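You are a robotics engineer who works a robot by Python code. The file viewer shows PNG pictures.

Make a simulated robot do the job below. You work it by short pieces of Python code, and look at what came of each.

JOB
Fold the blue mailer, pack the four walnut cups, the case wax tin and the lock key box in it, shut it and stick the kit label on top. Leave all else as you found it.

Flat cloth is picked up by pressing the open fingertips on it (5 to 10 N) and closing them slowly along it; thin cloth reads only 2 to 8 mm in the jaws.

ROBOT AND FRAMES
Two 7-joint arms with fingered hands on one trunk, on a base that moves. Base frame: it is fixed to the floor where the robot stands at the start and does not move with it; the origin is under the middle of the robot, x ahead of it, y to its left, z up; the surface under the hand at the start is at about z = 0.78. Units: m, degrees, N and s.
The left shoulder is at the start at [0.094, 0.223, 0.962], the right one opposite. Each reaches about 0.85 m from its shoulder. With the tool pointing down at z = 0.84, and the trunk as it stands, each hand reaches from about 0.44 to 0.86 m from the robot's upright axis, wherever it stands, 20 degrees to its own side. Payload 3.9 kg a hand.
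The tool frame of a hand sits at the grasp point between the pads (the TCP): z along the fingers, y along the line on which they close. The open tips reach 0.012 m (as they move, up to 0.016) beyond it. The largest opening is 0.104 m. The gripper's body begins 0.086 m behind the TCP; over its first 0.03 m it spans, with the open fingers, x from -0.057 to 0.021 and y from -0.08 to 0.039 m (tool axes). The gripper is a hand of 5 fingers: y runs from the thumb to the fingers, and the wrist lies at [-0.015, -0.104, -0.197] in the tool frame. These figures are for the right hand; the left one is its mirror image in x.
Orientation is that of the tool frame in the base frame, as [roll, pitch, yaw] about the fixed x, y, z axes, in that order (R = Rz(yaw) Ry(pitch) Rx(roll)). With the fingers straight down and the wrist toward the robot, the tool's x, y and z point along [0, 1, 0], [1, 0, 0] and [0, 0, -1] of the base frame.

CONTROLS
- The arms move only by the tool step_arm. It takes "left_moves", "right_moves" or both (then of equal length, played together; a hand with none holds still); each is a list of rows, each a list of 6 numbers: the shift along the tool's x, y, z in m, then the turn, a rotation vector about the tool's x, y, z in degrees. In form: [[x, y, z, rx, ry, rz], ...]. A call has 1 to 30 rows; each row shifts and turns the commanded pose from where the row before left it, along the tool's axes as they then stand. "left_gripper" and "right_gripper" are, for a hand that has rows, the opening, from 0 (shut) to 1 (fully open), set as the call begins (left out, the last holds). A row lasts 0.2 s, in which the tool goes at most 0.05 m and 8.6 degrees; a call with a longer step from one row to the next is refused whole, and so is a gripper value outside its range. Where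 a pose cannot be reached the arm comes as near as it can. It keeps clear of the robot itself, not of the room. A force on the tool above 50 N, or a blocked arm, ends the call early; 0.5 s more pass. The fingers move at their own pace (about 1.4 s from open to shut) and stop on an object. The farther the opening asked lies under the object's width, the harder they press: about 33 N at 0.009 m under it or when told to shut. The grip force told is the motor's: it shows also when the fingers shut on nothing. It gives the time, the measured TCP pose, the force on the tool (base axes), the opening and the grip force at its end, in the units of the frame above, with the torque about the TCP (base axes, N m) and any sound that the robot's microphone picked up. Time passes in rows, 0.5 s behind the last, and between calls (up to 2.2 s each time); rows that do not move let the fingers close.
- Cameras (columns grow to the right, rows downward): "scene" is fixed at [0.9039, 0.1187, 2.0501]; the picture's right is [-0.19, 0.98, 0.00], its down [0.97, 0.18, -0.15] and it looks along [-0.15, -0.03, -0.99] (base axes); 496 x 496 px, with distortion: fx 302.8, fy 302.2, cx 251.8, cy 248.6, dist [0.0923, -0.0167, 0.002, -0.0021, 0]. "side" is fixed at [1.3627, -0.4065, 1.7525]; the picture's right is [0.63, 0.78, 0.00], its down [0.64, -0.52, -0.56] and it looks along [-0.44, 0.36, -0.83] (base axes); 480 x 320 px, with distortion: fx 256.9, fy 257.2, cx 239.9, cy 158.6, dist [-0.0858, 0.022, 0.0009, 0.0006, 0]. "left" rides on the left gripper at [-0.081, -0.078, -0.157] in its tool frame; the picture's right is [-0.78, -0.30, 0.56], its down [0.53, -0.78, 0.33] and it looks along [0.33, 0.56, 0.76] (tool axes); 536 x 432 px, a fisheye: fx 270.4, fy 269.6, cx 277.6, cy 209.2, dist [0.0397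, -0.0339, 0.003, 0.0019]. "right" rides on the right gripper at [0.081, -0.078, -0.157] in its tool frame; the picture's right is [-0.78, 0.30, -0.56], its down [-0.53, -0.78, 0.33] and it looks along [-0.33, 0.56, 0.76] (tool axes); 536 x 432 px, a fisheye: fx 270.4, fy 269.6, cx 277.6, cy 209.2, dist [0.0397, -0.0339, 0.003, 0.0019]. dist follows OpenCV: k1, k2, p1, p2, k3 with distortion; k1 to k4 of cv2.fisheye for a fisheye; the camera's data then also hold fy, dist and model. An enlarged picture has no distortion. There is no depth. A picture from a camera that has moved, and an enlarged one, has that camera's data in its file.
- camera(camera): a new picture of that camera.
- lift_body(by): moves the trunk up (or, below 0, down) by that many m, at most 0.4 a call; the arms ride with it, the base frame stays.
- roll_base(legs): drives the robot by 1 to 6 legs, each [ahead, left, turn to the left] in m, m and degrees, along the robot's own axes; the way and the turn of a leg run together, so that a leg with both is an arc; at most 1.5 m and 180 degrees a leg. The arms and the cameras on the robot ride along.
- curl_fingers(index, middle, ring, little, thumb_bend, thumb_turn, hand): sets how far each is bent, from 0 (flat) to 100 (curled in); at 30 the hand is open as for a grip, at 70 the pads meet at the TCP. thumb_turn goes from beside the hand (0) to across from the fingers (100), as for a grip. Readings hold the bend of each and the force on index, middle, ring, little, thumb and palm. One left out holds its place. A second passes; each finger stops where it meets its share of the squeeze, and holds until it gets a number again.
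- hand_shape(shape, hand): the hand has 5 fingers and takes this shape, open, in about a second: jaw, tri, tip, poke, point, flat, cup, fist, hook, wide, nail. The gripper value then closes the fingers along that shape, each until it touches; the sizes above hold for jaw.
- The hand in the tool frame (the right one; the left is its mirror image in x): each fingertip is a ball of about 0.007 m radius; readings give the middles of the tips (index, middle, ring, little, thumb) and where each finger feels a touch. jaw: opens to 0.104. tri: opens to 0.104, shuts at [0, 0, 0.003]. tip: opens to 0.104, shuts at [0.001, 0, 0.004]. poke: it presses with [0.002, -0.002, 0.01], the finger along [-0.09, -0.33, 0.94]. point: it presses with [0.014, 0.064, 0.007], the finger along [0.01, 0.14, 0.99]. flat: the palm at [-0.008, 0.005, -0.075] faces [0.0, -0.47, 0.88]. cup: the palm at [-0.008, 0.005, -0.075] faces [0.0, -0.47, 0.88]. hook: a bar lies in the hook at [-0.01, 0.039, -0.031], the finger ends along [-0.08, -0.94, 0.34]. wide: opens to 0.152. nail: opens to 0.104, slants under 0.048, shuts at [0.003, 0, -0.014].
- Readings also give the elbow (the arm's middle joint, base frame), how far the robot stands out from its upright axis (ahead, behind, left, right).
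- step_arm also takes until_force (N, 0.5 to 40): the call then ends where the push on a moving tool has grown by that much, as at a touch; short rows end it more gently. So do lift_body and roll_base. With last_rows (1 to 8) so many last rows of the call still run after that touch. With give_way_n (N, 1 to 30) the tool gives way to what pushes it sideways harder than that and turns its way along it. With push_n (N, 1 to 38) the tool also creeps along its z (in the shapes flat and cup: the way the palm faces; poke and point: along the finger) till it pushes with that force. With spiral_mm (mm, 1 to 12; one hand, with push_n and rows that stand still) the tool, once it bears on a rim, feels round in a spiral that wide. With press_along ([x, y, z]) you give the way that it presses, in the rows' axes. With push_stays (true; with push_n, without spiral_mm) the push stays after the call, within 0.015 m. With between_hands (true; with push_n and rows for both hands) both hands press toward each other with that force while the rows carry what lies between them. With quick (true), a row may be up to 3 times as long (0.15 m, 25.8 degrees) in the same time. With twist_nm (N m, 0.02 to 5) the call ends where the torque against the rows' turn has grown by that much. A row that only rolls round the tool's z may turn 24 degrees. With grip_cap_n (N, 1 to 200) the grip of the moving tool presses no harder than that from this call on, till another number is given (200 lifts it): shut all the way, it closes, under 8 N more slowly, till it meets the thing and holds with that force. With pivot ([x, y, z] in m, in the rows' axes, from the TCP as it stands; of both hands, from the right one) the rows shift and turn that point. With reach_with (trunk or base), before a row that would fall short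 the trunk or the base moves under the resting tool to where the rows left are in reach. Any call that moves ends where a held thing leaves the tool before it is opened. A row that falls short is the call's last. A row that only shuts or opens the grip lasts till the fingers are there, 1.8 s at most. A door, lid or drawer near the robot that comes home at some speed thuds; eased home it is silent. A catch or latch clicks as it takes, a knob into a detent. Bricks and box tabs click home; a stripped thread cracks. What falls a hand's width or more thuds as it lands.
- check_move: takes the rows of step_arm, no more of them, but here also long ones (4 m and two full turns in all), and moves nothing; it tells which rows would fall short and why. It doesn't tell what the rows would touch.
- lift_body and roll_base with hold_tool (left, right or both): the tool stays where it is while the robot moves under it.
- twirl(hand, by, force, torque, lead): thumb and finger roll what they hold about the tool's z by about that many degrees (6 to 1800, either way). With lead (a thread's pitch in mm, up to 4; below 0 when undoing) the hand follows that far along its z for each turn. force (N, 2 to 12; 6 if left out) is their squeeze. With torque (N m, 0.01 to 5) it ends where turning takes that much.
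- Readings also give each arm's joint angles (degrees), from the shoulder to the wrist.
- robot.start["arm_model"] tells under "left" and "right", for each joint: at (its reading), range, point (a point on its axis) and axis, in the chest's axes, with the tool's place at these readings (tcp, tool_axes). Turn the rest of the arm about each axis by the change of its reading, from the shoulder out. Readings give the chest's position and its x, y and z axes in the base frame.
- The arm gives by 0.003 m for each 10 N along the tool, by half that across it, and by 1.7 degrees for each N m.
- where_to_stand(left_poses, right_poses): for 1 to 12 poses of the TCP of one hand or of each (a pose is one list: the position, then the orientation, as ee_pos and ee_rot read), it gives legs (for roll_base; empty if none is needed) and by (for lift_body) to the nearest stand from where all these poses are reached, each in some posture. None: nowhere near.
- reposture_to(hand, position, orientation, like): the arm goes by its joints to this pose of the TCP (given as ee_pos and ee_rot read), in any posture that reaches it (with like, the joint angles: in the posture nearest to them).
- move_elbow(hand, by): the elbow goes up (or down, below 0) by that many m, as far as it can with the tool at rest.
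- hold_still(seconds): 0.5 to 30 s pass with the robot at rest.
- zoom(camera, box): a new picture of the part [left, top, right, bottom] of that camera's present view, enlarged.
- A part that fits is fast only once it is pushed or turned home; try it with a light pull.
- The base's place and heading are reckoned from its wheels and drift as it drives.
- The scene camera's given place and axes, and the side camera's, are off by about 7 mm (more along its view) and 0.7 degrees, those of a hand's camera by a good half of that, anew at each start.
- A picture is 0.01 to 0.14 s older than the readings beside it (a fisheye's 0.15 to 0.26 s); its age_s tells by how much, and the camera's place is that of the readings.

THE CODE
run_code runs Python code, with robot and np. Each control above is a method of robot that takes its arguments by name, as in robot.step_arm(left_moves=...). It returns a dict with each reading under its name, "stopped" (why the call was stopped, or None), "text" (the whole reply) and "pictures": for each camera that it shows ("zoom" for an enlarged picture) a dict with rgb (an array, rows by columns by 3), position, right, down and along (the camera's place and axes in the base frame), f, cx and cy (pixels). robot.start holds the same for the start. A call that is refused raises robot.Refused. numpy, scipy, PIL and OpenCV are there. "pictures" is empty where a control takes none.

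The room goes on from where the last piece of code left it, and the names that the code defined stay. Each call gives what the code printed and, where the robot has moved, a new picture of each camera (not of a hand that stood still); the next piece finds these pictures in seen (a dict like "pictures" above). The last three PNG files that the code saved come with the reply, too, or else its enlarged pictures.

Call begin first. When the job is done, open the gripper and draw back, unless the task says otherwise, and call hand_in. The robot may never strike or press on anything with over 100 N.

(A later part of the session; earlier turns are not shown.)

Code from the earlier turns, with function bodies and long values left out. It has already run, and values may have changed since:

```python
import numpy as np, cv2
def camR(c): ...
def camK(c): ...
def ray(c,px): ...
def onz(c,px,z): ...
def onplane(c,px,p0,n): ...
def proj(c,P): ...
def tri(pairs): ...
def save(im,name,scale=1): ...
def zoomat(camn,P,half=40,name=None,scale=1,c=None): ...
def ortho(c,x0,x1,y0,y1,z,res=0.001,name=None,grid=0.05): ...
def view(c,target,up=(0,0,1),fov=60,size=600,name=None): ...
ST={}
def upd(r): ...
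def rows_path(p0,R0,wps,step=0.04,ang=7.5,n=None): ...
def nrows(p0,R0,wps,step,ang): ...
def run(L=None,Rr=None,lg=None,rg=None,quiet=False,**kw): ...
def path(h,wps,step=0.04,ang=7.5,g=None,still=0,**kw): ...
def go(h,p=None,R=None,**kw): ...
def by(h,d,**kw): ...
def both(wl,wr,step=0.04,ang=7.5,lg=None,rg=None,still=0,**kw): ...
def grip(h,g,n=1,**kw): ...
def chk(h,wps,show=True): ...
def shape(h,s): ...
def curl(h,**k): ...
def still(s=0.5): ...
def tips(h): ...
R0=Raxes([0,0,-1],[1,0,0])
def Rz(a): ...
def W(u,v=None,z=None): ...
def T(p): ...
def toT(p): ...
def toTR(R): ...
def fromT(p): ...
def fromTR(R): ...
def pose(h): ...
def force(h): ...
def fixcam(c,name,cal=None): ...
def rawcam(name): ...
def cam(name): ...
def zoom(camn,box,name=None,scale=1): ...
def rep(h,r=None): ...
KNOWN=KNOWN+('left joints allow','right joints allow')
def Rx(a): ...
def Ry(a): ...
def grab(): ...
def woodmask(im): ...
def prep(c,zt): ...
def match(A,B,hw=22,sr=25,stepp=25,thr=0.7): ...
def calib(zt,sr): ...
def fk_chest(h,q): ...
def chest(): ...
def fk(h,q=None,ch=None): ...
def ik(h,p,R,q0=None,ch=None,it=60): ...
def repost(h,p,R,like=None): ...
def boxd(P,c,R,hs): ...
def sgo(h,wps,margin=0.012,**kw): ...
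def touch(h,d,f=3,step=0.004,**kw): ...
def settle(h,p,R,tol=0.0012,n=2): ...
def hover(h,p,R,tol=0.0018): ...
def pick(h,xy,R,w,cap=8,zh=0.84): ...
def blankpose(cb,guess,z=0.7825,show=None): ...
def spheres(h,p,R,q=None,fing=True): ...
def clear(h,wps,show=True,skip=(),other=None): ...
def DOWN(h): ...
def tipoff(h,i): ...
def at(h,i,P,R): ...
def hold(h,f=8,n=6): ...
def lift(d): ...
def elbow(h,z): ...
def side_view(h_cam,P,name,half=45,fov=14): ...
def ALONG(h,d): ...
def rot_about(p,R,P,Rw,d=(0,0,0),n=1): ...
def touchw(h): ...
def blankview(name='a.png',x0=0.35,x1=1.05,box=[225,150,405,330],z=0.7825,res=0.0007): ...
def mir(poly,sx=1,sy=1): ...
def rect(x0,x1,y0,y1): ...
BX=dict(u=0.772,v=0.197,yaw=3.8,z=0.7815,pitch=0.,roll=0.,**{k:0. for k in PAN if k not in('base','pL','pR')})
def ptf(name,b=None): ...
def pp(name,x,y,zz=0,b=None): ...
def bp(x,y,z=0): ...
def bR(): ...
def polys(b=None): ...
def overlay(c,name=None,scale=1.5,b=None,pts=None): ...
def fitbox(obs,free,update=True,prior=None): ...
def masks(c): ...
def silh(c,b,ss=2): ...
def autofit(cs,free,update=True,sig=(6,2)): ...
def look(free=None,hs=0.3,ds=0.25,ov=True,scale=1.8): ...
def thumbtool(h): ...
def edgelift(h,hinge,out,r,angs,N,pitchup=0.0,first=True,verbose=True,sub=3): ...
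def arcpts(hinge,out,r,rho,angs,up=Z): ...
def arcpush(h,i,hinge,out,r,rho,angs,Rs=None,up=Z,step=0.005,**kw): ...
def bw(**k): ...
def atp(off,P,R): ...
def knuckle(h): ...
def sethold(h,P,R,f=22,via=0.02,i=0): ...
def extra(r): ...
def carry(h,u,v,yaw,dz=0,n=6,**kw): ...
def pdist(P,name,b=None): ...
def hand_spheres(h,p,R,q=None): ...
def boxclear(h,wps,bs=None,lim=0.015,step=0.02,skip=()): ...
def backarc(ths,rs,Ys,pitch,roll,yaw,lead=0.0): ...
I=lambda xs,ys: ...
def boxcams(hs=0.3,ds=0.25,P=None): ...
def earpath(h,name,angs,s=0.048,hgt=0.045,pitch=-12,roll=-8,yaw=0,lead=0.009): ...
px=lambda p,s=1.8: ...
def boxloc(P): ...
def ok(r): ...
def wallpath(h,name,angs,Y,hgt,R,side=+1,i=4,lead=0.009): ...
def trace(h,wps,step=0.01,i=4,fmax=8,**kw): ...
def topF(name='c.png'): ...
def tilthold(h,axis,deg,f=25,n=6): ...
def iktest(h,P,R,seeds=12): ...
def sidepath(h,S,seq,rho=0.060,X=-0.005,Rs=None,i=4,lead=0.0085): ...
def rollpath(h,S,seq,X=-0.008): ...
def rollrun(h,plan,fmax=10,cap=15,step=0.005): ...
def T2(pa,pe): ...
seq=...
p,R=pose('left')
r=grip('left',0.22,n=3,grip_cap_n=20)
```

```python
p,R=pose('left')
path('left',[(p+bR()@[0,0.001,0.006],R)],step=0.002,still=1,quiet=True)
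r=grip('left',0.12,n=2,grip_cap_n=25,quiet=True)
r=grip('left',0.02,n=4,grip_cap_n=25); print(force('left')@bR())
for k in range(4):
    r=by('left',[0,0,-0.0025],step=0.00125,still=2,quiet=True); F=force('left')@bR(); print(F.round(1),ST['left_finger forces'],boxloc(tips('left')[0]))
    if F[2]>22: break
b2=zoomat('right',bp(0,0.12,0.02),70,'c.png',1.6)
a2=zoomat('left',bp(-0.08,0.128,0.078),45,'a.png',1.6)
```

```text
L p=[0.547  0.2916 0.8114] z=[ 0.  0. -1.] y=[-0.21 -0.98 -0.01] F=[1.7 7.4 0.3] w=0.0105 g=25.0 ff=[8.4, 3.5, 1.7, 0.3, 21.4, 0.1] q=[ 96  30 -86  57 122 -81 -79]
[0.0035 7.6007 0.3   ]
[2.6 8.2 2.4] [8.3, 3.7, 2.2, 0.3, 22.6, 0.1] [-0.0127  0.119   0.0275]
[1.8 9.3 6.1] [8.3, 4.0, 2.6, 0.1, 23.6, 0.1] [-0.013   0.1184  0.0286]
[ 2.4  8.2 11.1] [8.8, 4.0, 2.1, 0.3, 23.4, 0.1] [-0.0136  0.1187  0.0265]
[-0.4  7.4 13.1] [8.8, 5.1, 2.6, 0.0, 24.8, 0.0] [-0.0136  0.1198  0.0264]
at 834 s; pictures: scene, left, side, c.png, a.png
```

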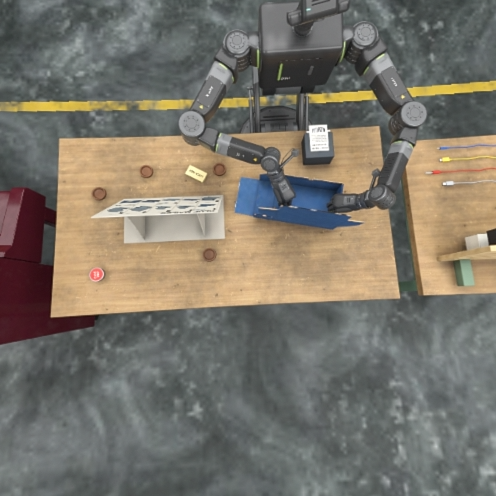

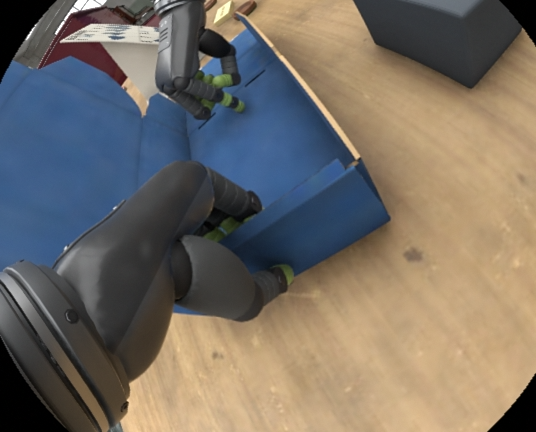

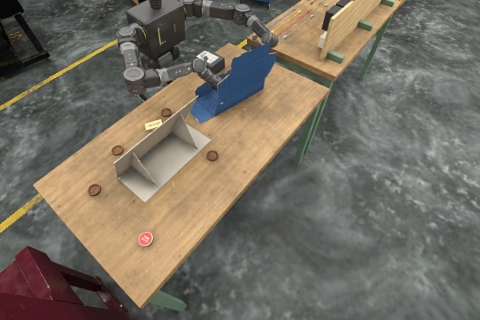

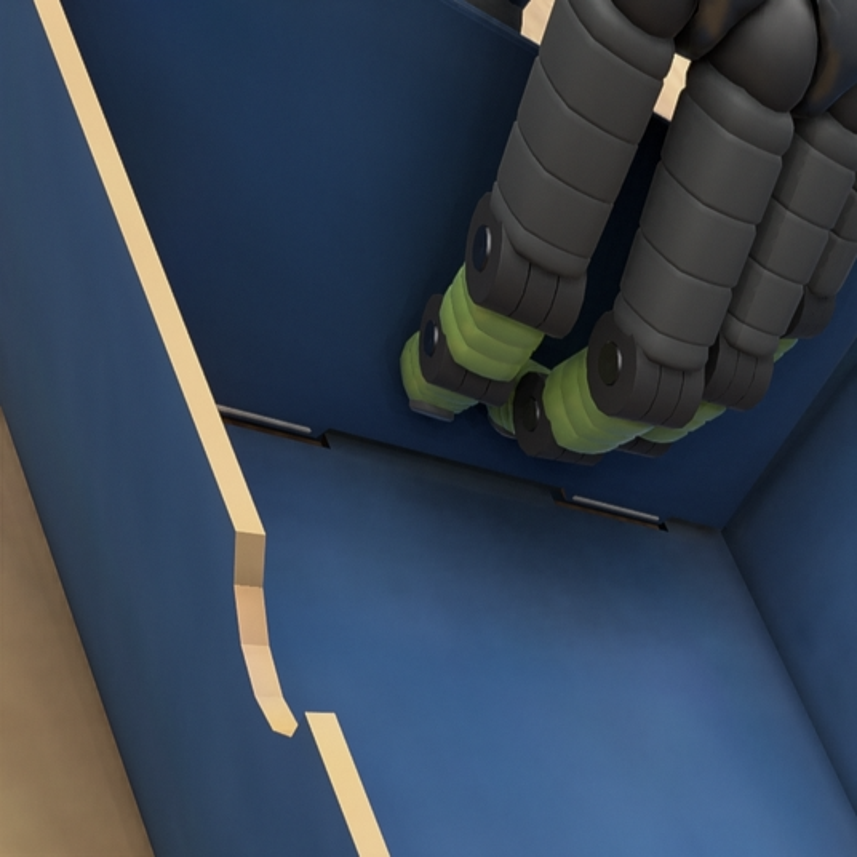

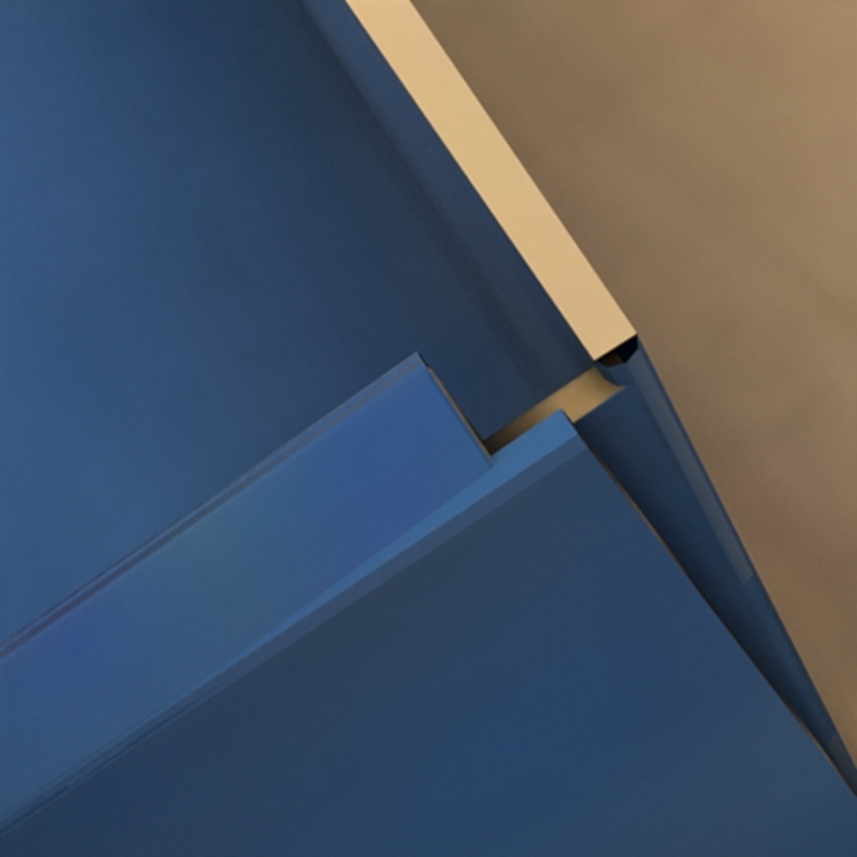

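```python
for k in range(6):
    r=by('left',[0,0,-0.003],step=0.0015,still=2,quiet=True); F=force('left')@bR(); print(F.round(1),ST['left_finger forces'],boxloc(tips('left')[0]),boxloc(tips('left')[4]))
    if F[2]>25 or r['stopped']: break
b2=zoomat('right',bp(0.046,0.125,0.003),22,'c.png',1.6)
a2=zoomat('left',bp(-0.08,0.128,0.078),45,'a.png',1.6)
```

```text
[ 0.5  8.3 15. ] [10.9, 4.0, 1.9, 0.1, 25.7, 0.0] [-0.0121  0.1201  0.0257] [-0.0061  0.1376  0.0263]
[-0.4  9.6 19.1] [11.3, 4.0, 1.9, 0.1, 26.8, 0.1] [-0.0121  0.12    0.0253] [-0.0061  0.1375  0.0259]
[ 0.3  9.8 24.3] [11.7, 4.3, 2.0, 0.1, 27.9, 0.1] [-0.0125  0.1185  0.0266] [-0.0065  0.1361  0.0272]
[-0.5 10.6 29.1] [12.4, 3.9, 1.8, 0.1, 29.1, 0.1] [-0.0126  0.1183  0.0261] [-0.0066  0.1359  0.0267]
at 838 s; pictures: scene, side, c.png, a.png
```

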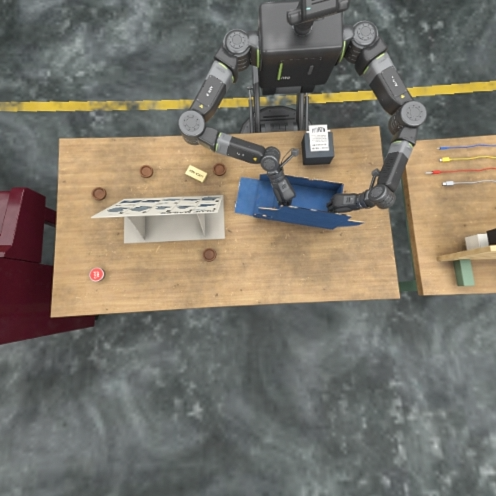

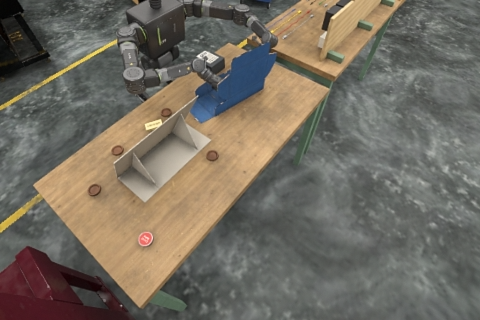

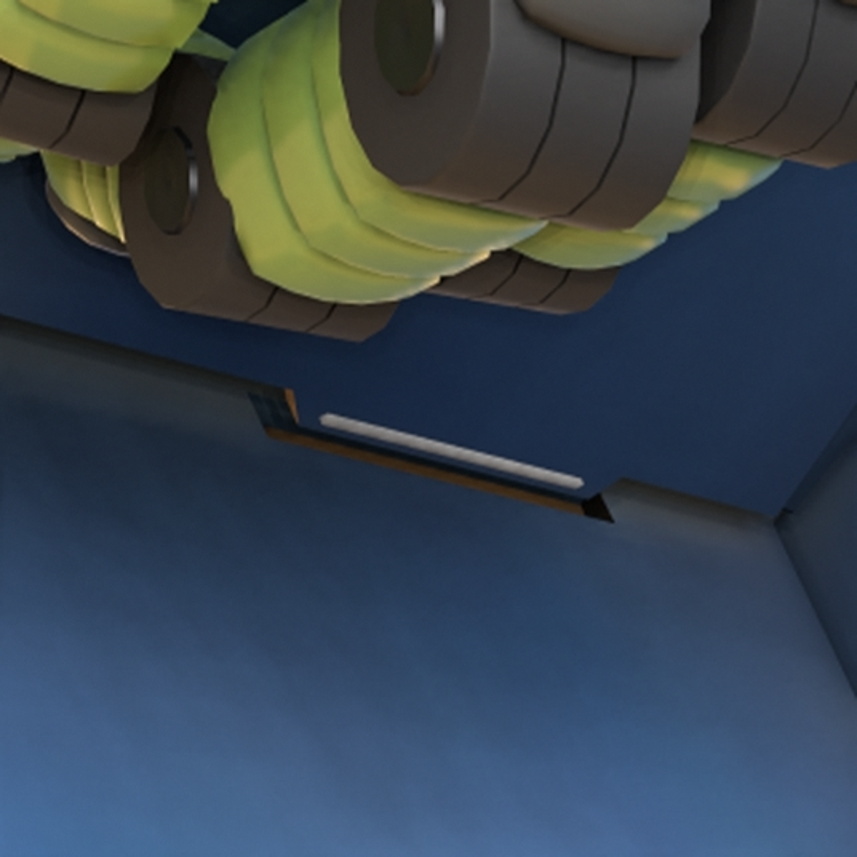

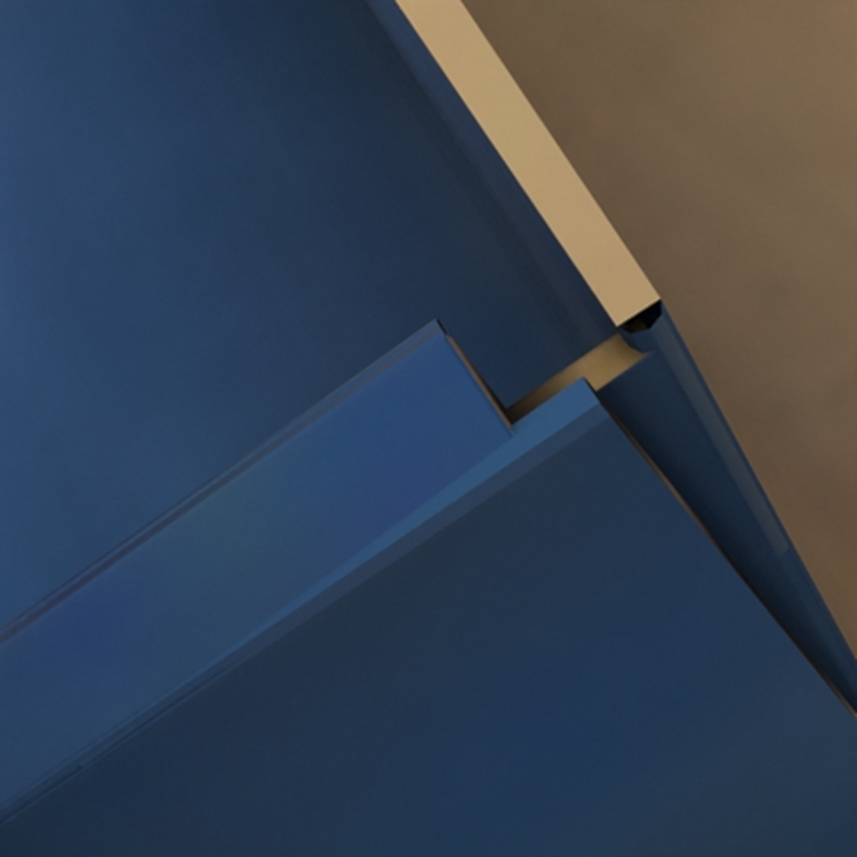

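```python
by('left',[0,0,0.012],step=0.003,still=2); 
a2=zoomat('left',bp(-0.08,0.128,0.078),30,'a.png',1.6)
e=zoomat('scene',bp(-0.075,0.128,0.08),8,'b.png',1.8,c=fixcam(robot.start['pictures']['scene'],'scene'))
b2=zoomat('right',bp(-0.08,0.128,0.078),25,'c.png',1.6)
```

```text
L p=[0.5476 0.2892 0.8109] z=[ 0.01  0.   -1.  ] y=[-0.21 -0.98 -0.  ] F=[ 0.5  7.7 10.6] w=0.0117 g=24.8 ff=[11.2, 3.7, 1.8, 0.0, 24.2, 0.0] q=[ 95  30 -85  57 121 -81 -79]
at 839 s; pictures: scene, side, a.png, b.png, c.png
```

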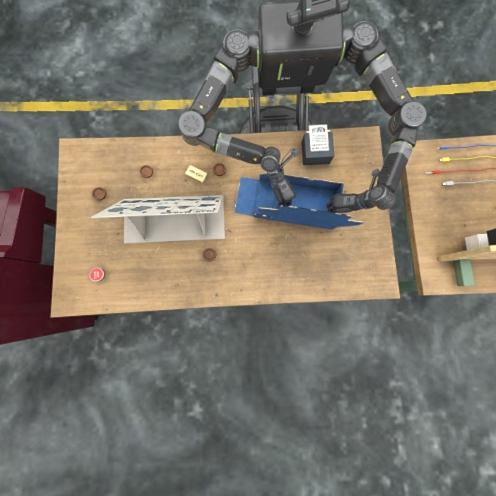

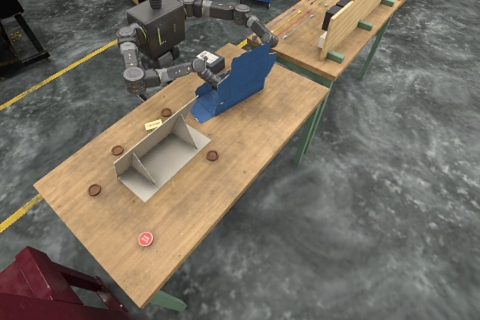

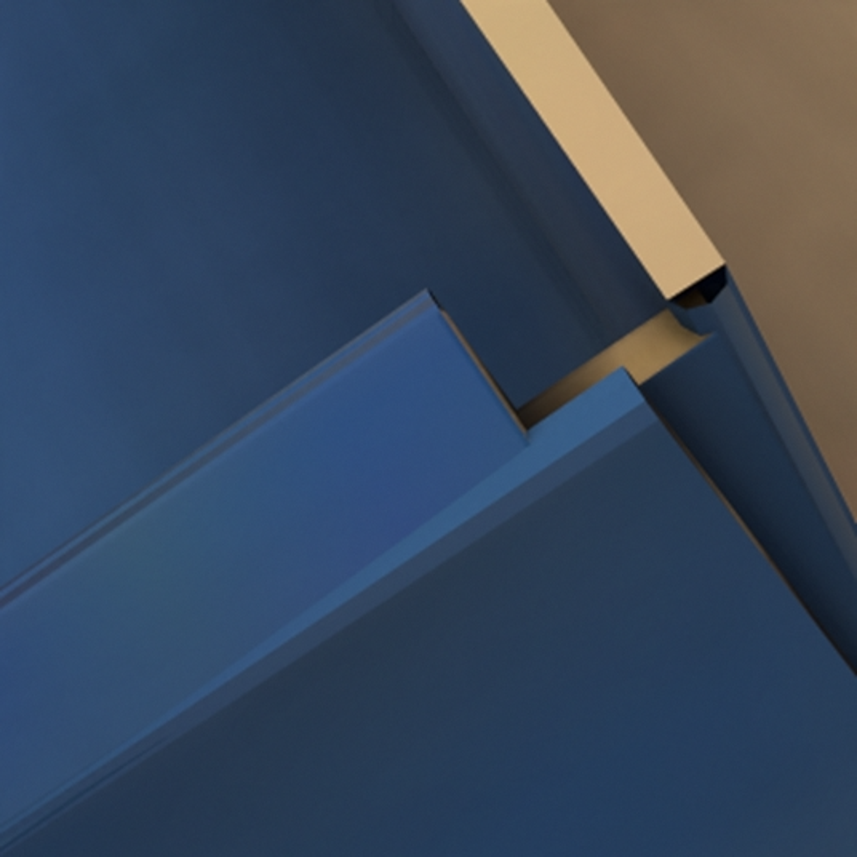

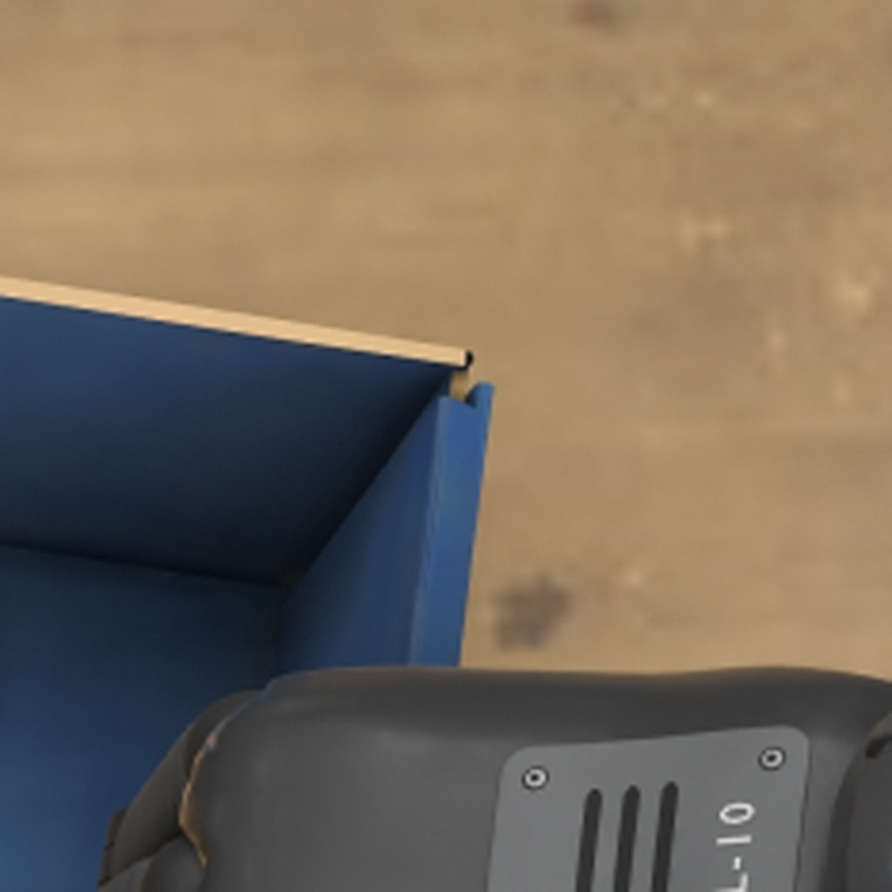

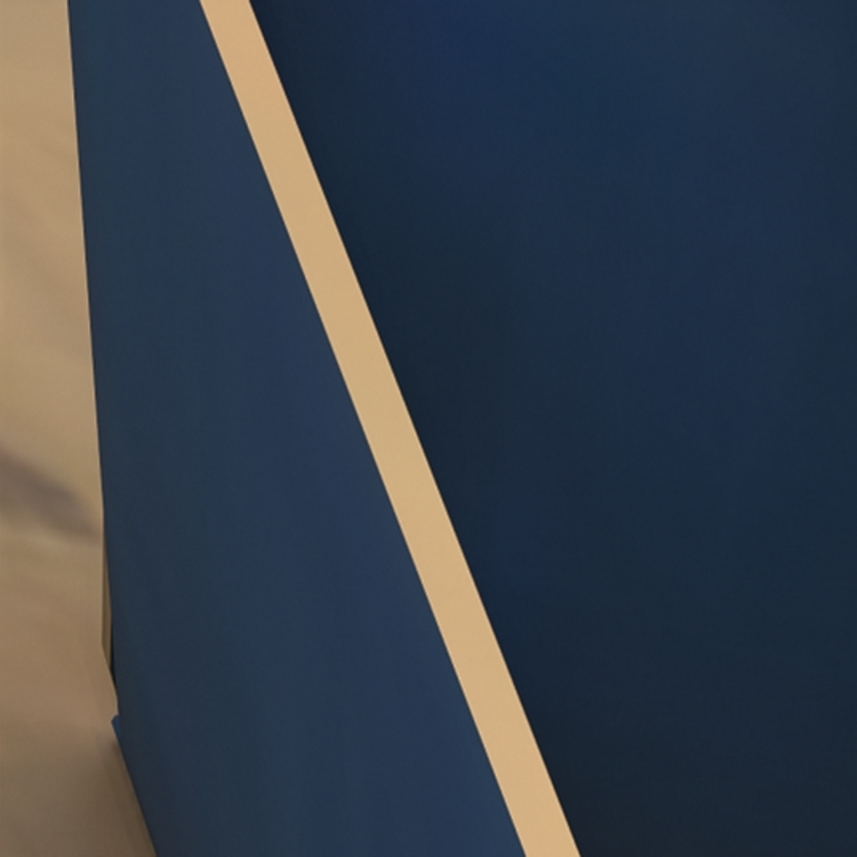

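```python
by('left',[0,0,0.005],step=0.003,still=1,quiet=True)
grip('left',0.25,quiet=True,grip_cap_n=20); grip('left',0.5,quiet=True)
p,R=pose('left'); ok(path('left',[(bp(-0.006,0.138,0.07),R),(bp(-0.006,0.14,0.125),R)],step=0.01,g=0.62,still=1,quiet=True))
BX.update(sL=74,iL=150)
FT={}
for k in [dict(index=100,little=100,middle=40,ring=40,thumb_bend=66),dict(index=90,middle=55,ring=55),dict(index=95,middle=66,ring=66,thumb_bend=55)]:
    curl('left',**k); still(0.5); print(k,ST['left_bend'],np.array(ST['left_fingertips']).round(4).tolist())
curl('left',index=95,middle=35,ring=35,thumb_bend=62); still(0.5); print(np.array(ST['left_fingertips']).round(4).tolist())
c3=cam('left'); overlay(c3,'c.png',1.8); c2=cam('right'); overlay(c2,'b.png',1.8); cs=boxcams(); overlay(cs[0],'a.png',1.8)
```

```text
{'index': 100, 'little': 100, 'middle': 40, 'ring': 40, 'thumb_bend': 66} [79.0, 40.0, 40.0, 74.0, 64.0, 100.0] [[-0.0051, -0.009, -0.0117], [0.0107, 0.0464, 0.0032], [0.0274, 0.0468, 0.0002], [0.0363, -0.004, -0.0138], [-0.0035, -0.0162, 0.0036]]
{'index': 90, 'middle': 55, 'ring': 55} [83.0, 55.0, 55.0, 82.0, 64.0, 100.0] [[-0.0047, -0.0131, -0.0216], [0.0113, 0.0258, 0.0023], [0.027, 0.0269, 0.0002], [0.0307, -0.0177, -0.0292], [-0.0022, -0.0182, 0.0042]]
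{'index': 95, 'middle': 66, 'ring': 66, 'thumb_bend': 55} [93.0, 66.0, 66.0, 90.0, 55.0, 100.0] [[-0.0042, -0.0149, -0.0439], [0.011, 0.0134, 0.0036], [0.0272, 0.0137, -0.0003], [0.0295, -0.019, -0.0477], [-0.0006, -0.0272, 0.0031]]
[[-0.0051, -0.0123, -0.0492], [0.0105, 0.0521, 0.0036], [0.0275, 0.0534, -0.0008], [0.0337, -0.0149, -0.0623], [-0.0028, -0.0198, 0.0032]]
at 853 s; pictures: scene, left, side, c.png, b.png, a.png
```

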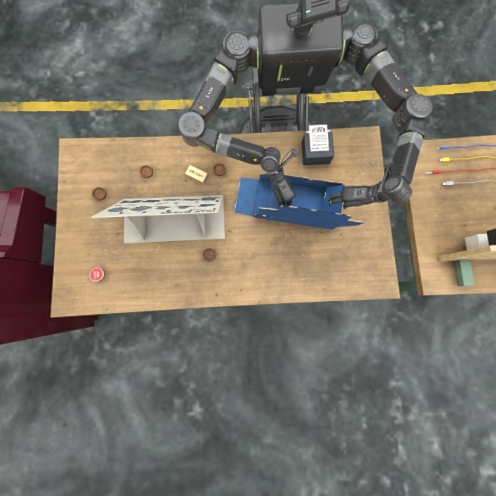

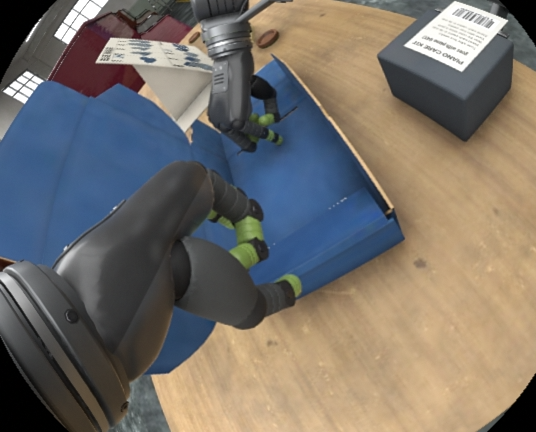

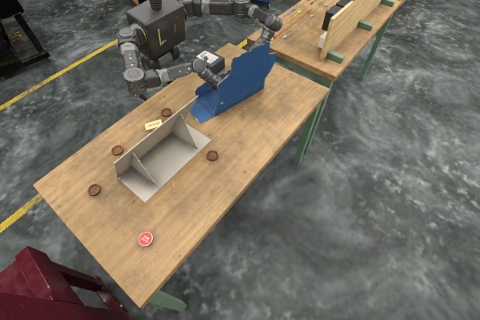

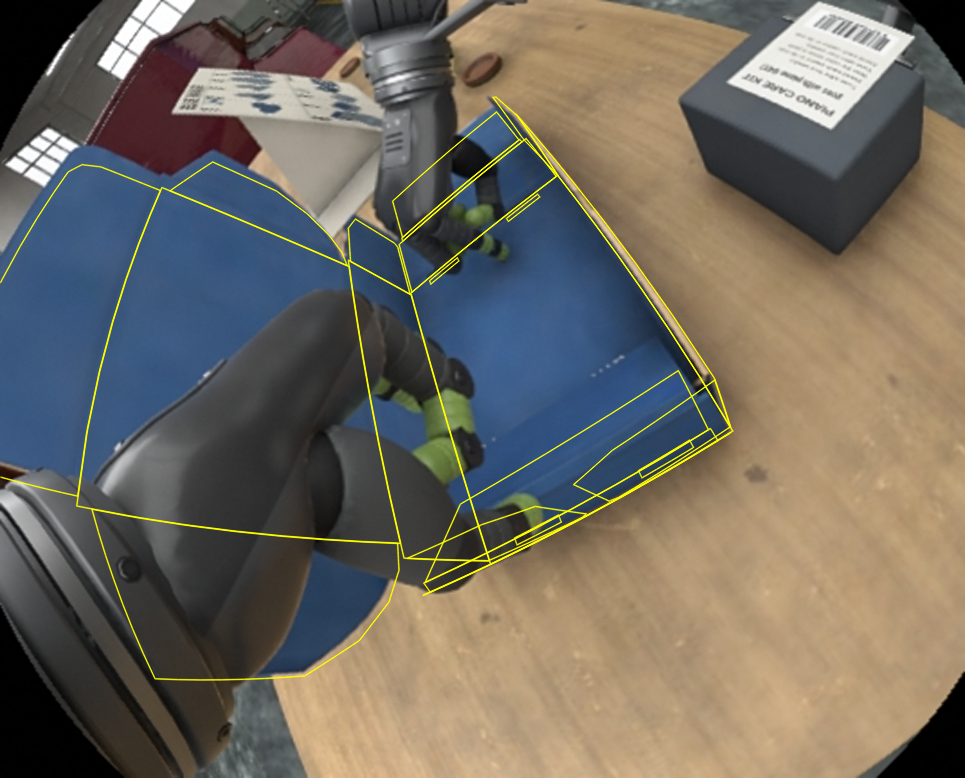

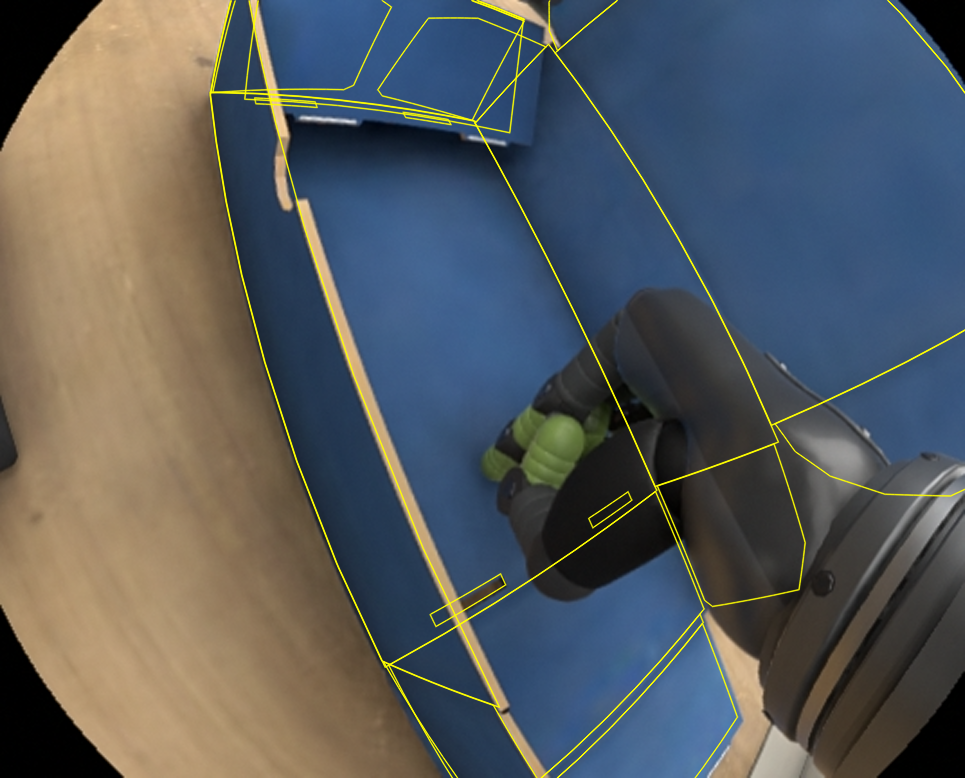

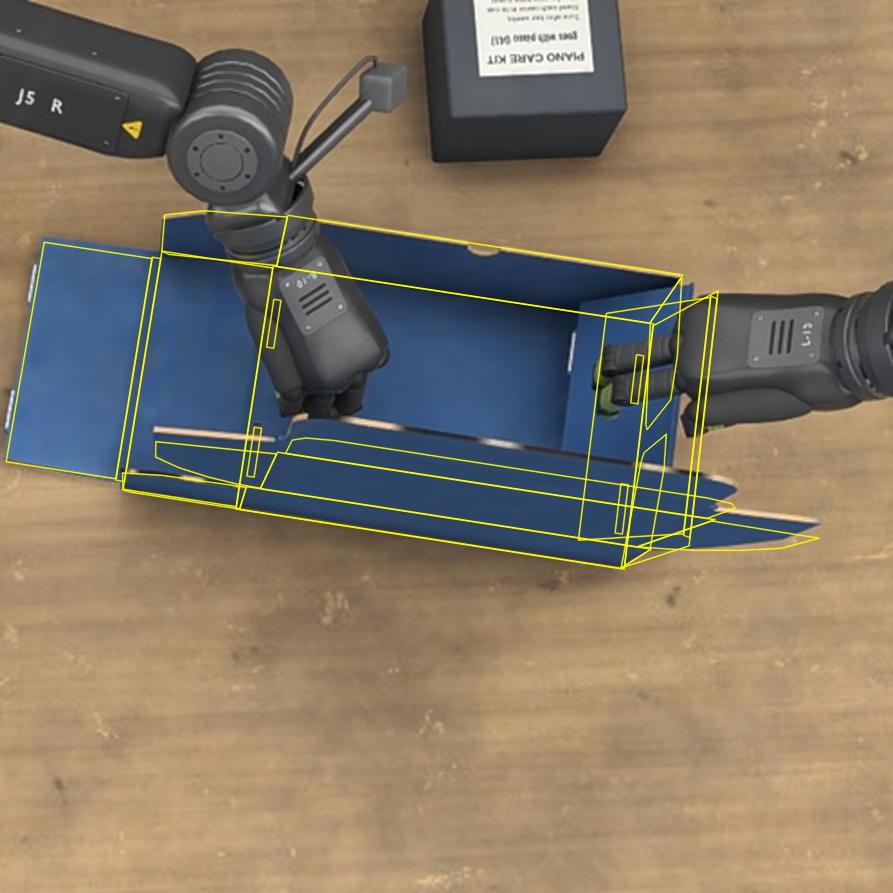

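```python
curl('left',index=96,thumb_bend=68); still(0.8); print(np.array(ST['left_fingertips']).round(4).tolist(),ST['left_finger forces'])
RJ=bR()@Rz(-90)@R0
w=[at('left',4,bp(-0.008,0.151,0.10),RJ),at('left',4,bp(-0.008,0.151,0.066),RJ)]
ok(path('left',w,step=0.01,still=1,quiet=True))
trace('left',[at('left',4,bp(-0.008,y,0.065),RJ) for y in(0.144,0.141,0.139)],step=0.003,still=1)
for m_ in (50,57,62,66,69,72):
    curl('left',middle=m_,ring=m_); T=boxloc(tips('left')); print(m_,ST['left_bend'],T[1],T[4],(force('left')@bR()).round(1),ST['left_finger forces'])
b2=zoomat('right',bp(0,0.12,0.03),90,'c.png',1.6); a2=zoomat('left',bp(-0.02,0.128,0.08),70,'a.png',1.6)
```

```text
[[-0.0044, -0.0109, -0.0508], [0.0112, 0.0532, 0.0036], [0.0275, 0.0534, -0.0008], [0.036, -0.0101, -0.0667], [-0.0028, -0.0116, 0.0033]] [0.0, 0.0, 0.0, 0.0, 0.0, 0.1]
tip [-0.0087  0.1461  0.0647] F [-1.2 -0.7  0.3] ff [0.1, 0.1, 0.1, 0.0, 0.0, 0.0]
tip [-0.0046  0.1415  0.0643] F [ 0.6  0.9 -0.1] ff [0.0, 0.1, 0.0, 0.0, 1.2, 0.0]
tip [-0.0017  0.1391  0.067 ] F [-0.2  1.7 -0.7] ff [0.0, 0.0, 0.1, 0.0, 0.9, 0.0]
50 [96.0, 50.0, 50.0, 100.0, 63.0, 100.0] [0.0067 0.0933 0.066 ] [-0.0048  0.1449  0.0675] [0.  0.1 0.3] [0.0, 0.0, 0.1, 0.0, 0.2, 0.0]
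57 [96.0, 58.0, 56.0, 100.0, 64.0, 100.0] [0.0069 0.103  0.0677] [-0.0053  0.142   0.0675] [-0.7  1.6  0.2] [0.1, 0.1, 0.1, 0.1, 1.1, 0.0]
62 [96.0, 64.0, 62.0, 100.0, 70.0, 100.0] [0.0054 0.1119 0.0672] [-0.0045  0.1403  0.067 ] [0.7 0.5 1.7] [0.0, 2.4, 0.0, 0.0, 2.9, 0.0]
66 [96.0, 67.0, 66.0, 100.0, 70.0, 100.0] [0.0062 0.1167 0.0655] [-0.0044  0.1414  0.0658] [ 0.2 -1.5  0.5] [0.0, 4.3, 0.0, 0.0, 3.2, 0.1]
69 [96.0, 68.0, 70.0, 100.0, 70.0, 100.0] [0.0075 0.117  0.0652] [-0.0046  0.1384  0.0664] [-0.6 -3.2  0. ] [0.2, 5.0, 1.6, 0.1, 3.3, 0.0]
72 [96.0, 70.0, 71.0, 100.0, 70.0, 100.0] [0.0059 0.1169 0.0654] [-0.005   0.1381  0.0629] [ 0.3 -7.2  0.5] [0.1, 5.2, 5.9, 0.0, 4.6, 0.1]
at 867 s; pictures: scene, left, side, c.png, a.png
```

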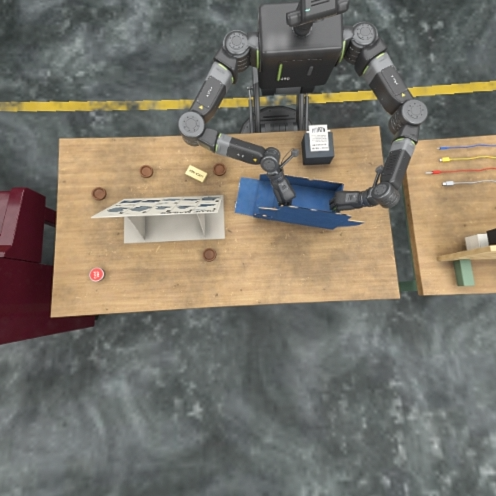

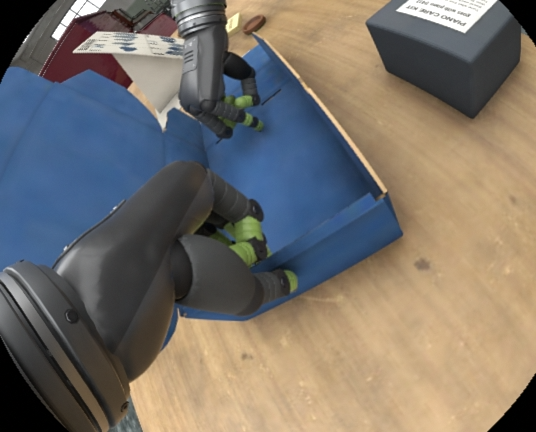

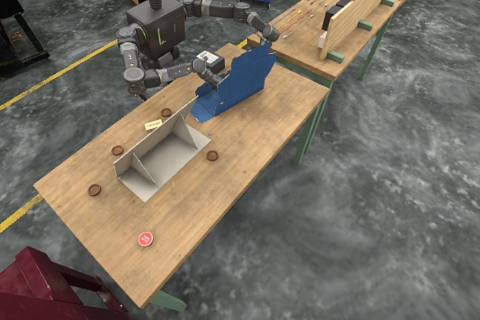

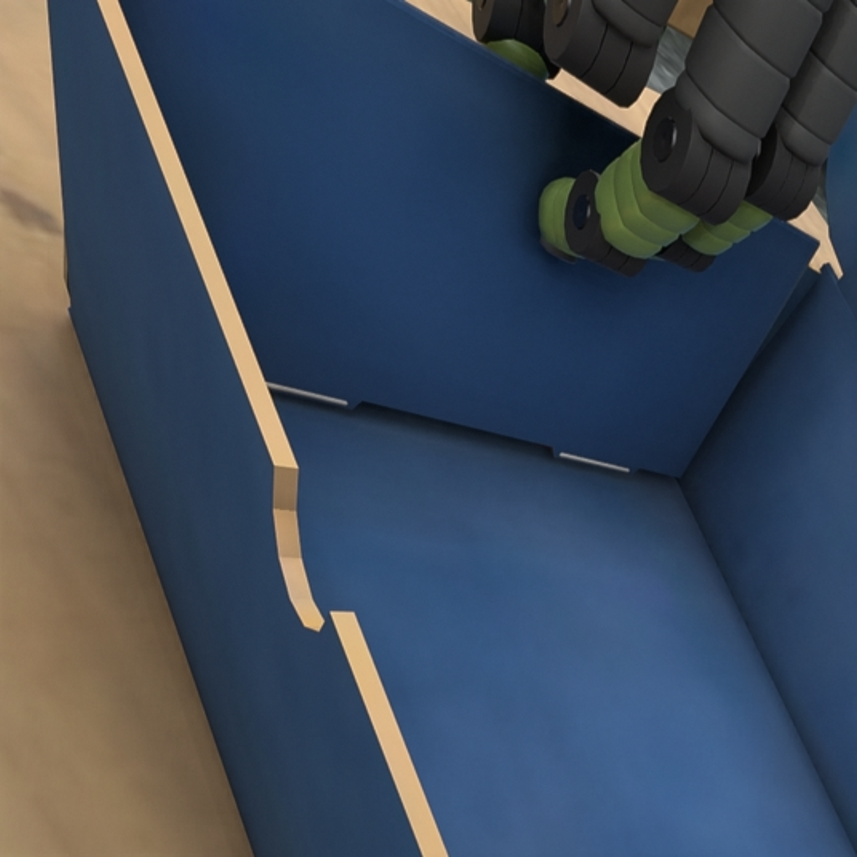

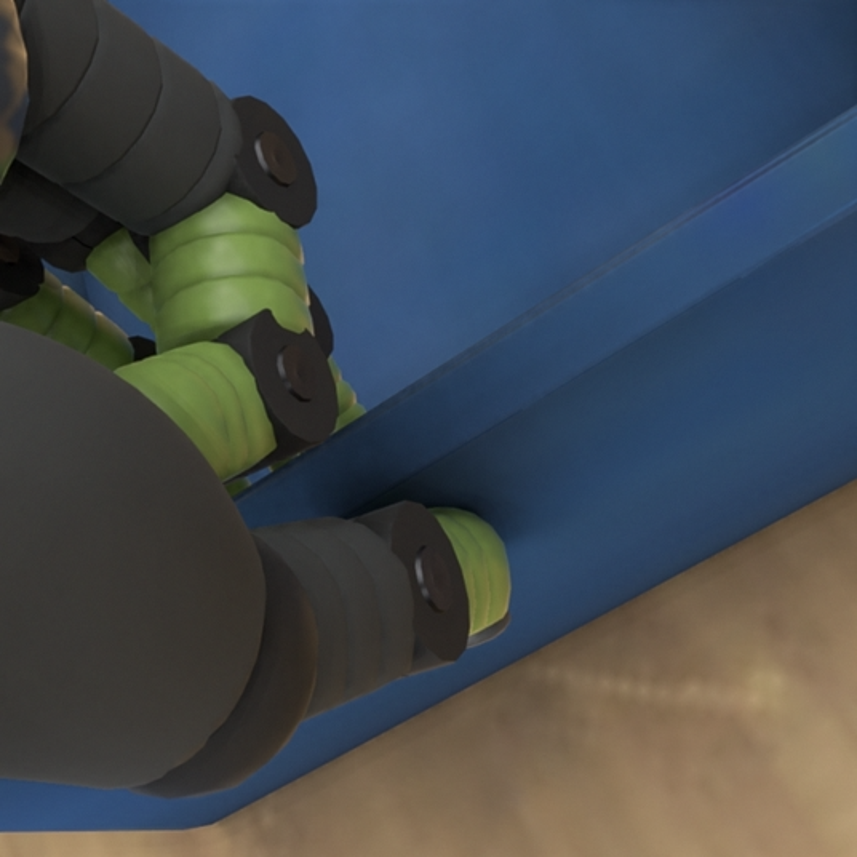

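```python
run(L=[[0,-0.001,0.002,0,0,0],[0]*6],grip_cap_n=200)
for m_,t_ in ((74,70),(77,73)):
    curl('left',middle=m_,ring=m_,thumb_bend=t_); T=boxloc(tips('left')); print(m_,ST['left_bend'],T[1],T[4],(force('left')@bR()).round(1),ST['left_finger forces'])
b2=zoomat('right',bp(0,0.12,0.03),90,'c.png',1.6); a2=zoomat('left',bp(-0.02,0.128,0.08),70,'a.png',1.6)
```

```text
L p=[0.5487 0.2863 0.8487] z=[ 0.  0. -1.] y=[-0.23 -0.97 -0.  ] F=[-1.3 -9.5  0.3] w=0.0416 g=10.4 ff=[0.0, 6.4, 8.0, 0.0, 6.0, 0.1] q=[ 98  29 -84  56 121 -85 -78]
74 [96.0, 72.0, 72.0, 100.0, 70.0, 100.0] [0.0045 0.1234 0.0663] [-0.005   0.1419  0.0628] [-1.  -6.   0.4] [0.1, 8.2, 9.0, 0.0, 11.7, 0.1]
77 [96.0, 72.0, 72.0, 100.0, 69.0, 100.0] [0.0036 0.1213 0.0658] [-0.0062  0.1402  0.0617] [ 1.6 -2.1  0.1] [0.0, 16.0, 16.8, 0.1, 30.5, 0.1]
at 870 s; pictures: scene, left, side, c.png, a.png
```

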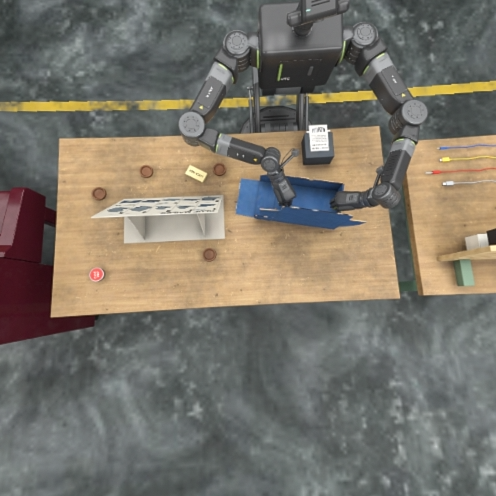

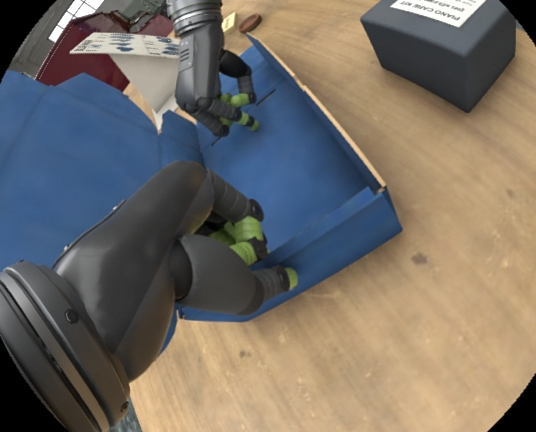

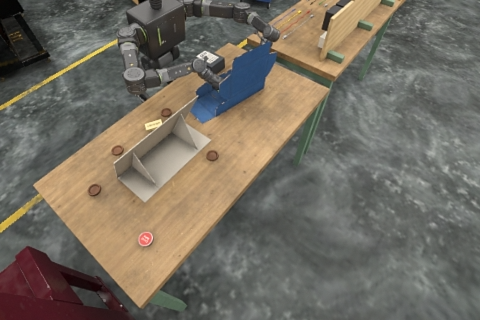

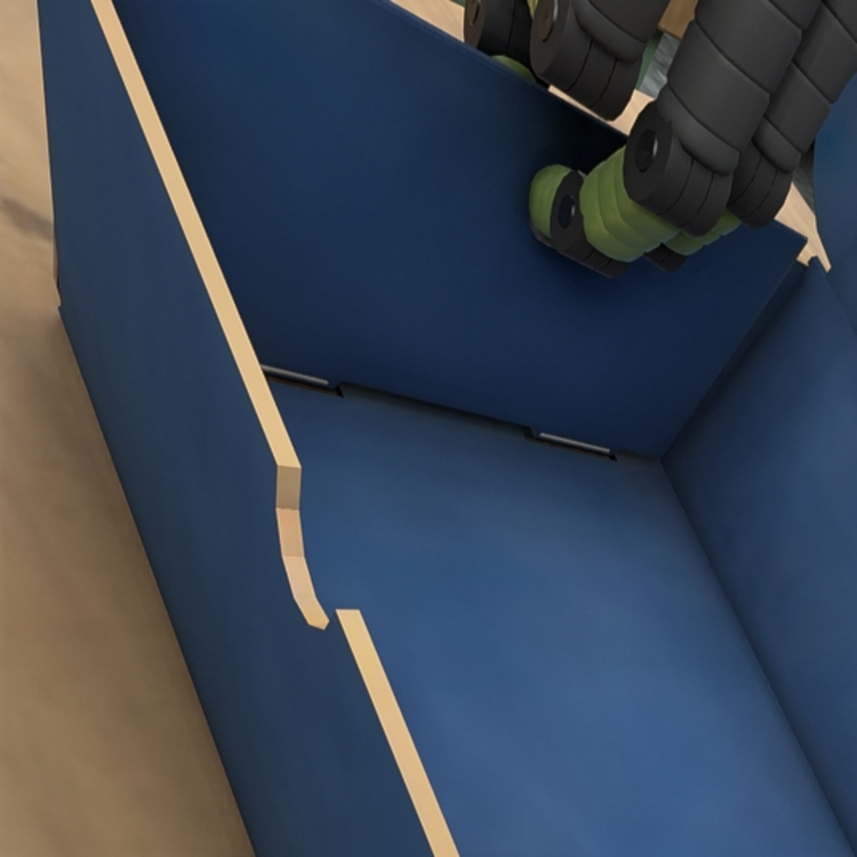

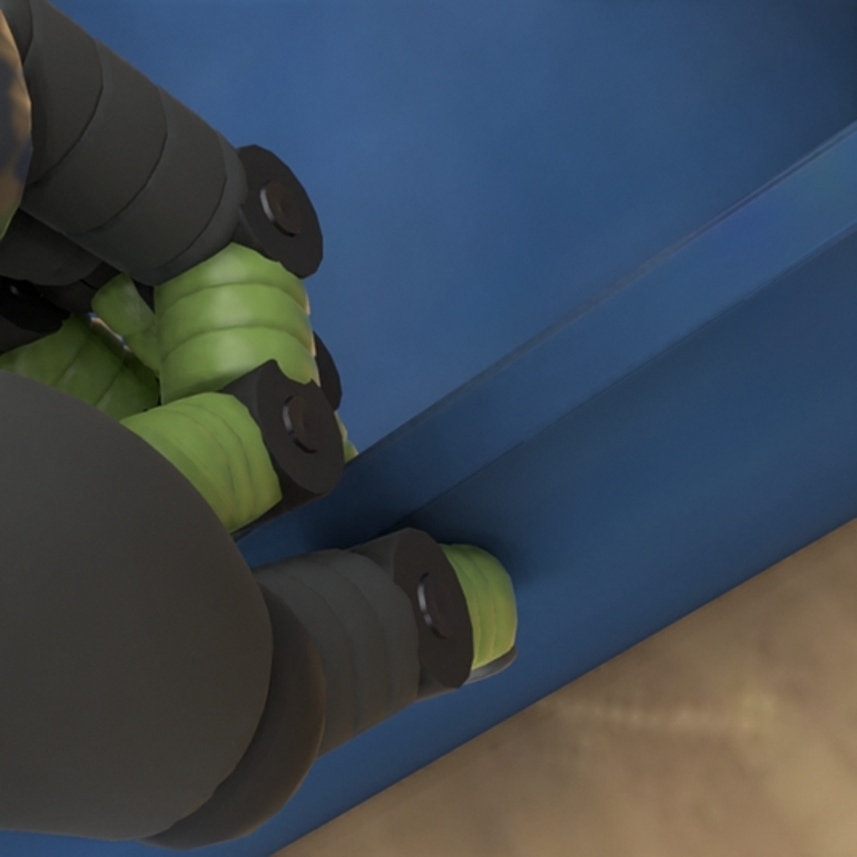

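```python
still(6)
run(L=[[0]*6]*4,grip_cap_n=22)
for k in range(12):
    r=by('left',[0,0,-0.0025],step=0.00125,still=1,quiet=True); F=force('left')@bR(); t=touchw('left')[0]
    print(F.round(1),ST['left_finger forces'],boxloc(tips('left')[1]),None if t is None else boxloc(t).round(4),ST['left_bend'])
    if F[2]>33 or r['stopped'] or 'click' in r['text']: break
b2=zoomat('right',bp(0,0.12,0.03),90,'c.png',1.6); a2=zoomat('left',bp(-0.02,0.128,0.08),70,'a.png',1.6)
```

```text
L p=[0.5485 0.2878 0.8478] z=[-0.    0.01 -1.  ] y=[-0.23 -0.97 -0.01] F=[-0.1 -5.5 -0.7] w=0.0414 g=11.5 ff=[0.0, 7.1, 8.3, 0.1, 9.3, 0.0] q=[ 98  29 -84  56 121 -85 -78]
[ 1.8 -4.6  1.3] [0.0, 7.0, 7.9, 0.0, 9.9, 0.0] [0.0037 0.1219 0.0668] None [96.0, 72.0, 73.0, 100.0, 70.0, 100.0]
[ 2.  -4.7  3.4] [0.0, 7.4, 8.2, 0.0, 10.4, 0.0] [0.0037 0.1229 0.066 ] None [96.0, 72.0, 73.0, 100.0, 70.0, 100.0]
[ 1.7 -4.4  7.3] [0.0, 7.3, 8.1, 0.0, 11.2, 0.1] [0.0037 0.1226 0.0655] None [96.0, 73.0, 73.0, 100.0, 70.0, 100.0]
[ 1.1 -5.9  9.7] [0.0, 8.0, 8.7, 0.0, 11.5, 0.1] [0.0038 0.1236 0.0655] None [96.0, 73.0, 73.0, 100.0, 70.0, 100.0]
[ 1.4 -4.  11.7] [0.0, 8.1, 8.8, 0.0, 11.8, 0.1] [0.0038 0.1215 0.065 ] None [96.0, 73.0, 73.0, 100.0, 70.0, 100.0]
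[-0.6 -5.5 14.5] [0.0, 8.4, 9.0, 0.0, 12.2, 0.0] [0.0033 0.1209 0.0653] None [96.0, 73.0, 73.0, 100.0, 70.0, 100.0]
[-1.1 -6.  16.1] [0.0, 9.0, 9.1, 0.1, 12.4, 0.0] [0.0033 0.1208 0.0648] None [96.0, 73.0, 74.0, 100.0, 70.0, 100.0]
[-2.7 -8.1 15.6] [0.0, 9.2, 8.8, 0.1, 10.2, 0.0] [0.0048 0.1218 0.0626] None [96.0, 74.0, 74.0, 100.0, 70.0, 100.0]
[ -1.6 -12.5  17. ] [0.0, 9.8, 10.7, 0.1, 9.1, 0.0] [0.0045 0.1228 0.0635] None [96.0, 75.0, 75.0, 100.0, 70.0, 100.0]
[ -2.1 -10.9  18.5] [0.0, 9.7, 10.9, 0.1, 9.5, 0.0] [0.0047 0.1226 0.0601] None [96.0, 75.0, 75.0, 100.0, 70.0, 100.0]
[ -1.5 -11.7  18.8] [0.0, 9.5, 10.9, 0.0, 9.6, 0.0] [0.0048 0.1238 0.0584] None [96.0, 75.0, 75.0, 100.0, 70.0, 100.0]
[ -1.4 -10.7  18.6] [1.7, 9.2, 10.5, 0.1, 8.4, 0.0] [0.0052 0.1232 0.0575] [-0.0111  0.1293  0.0833] [96.0, 75.0, 75.0, 100.0, 70.0, 100.0]
at 887 s; pictures: scene, left, side, c.png, a.png
```

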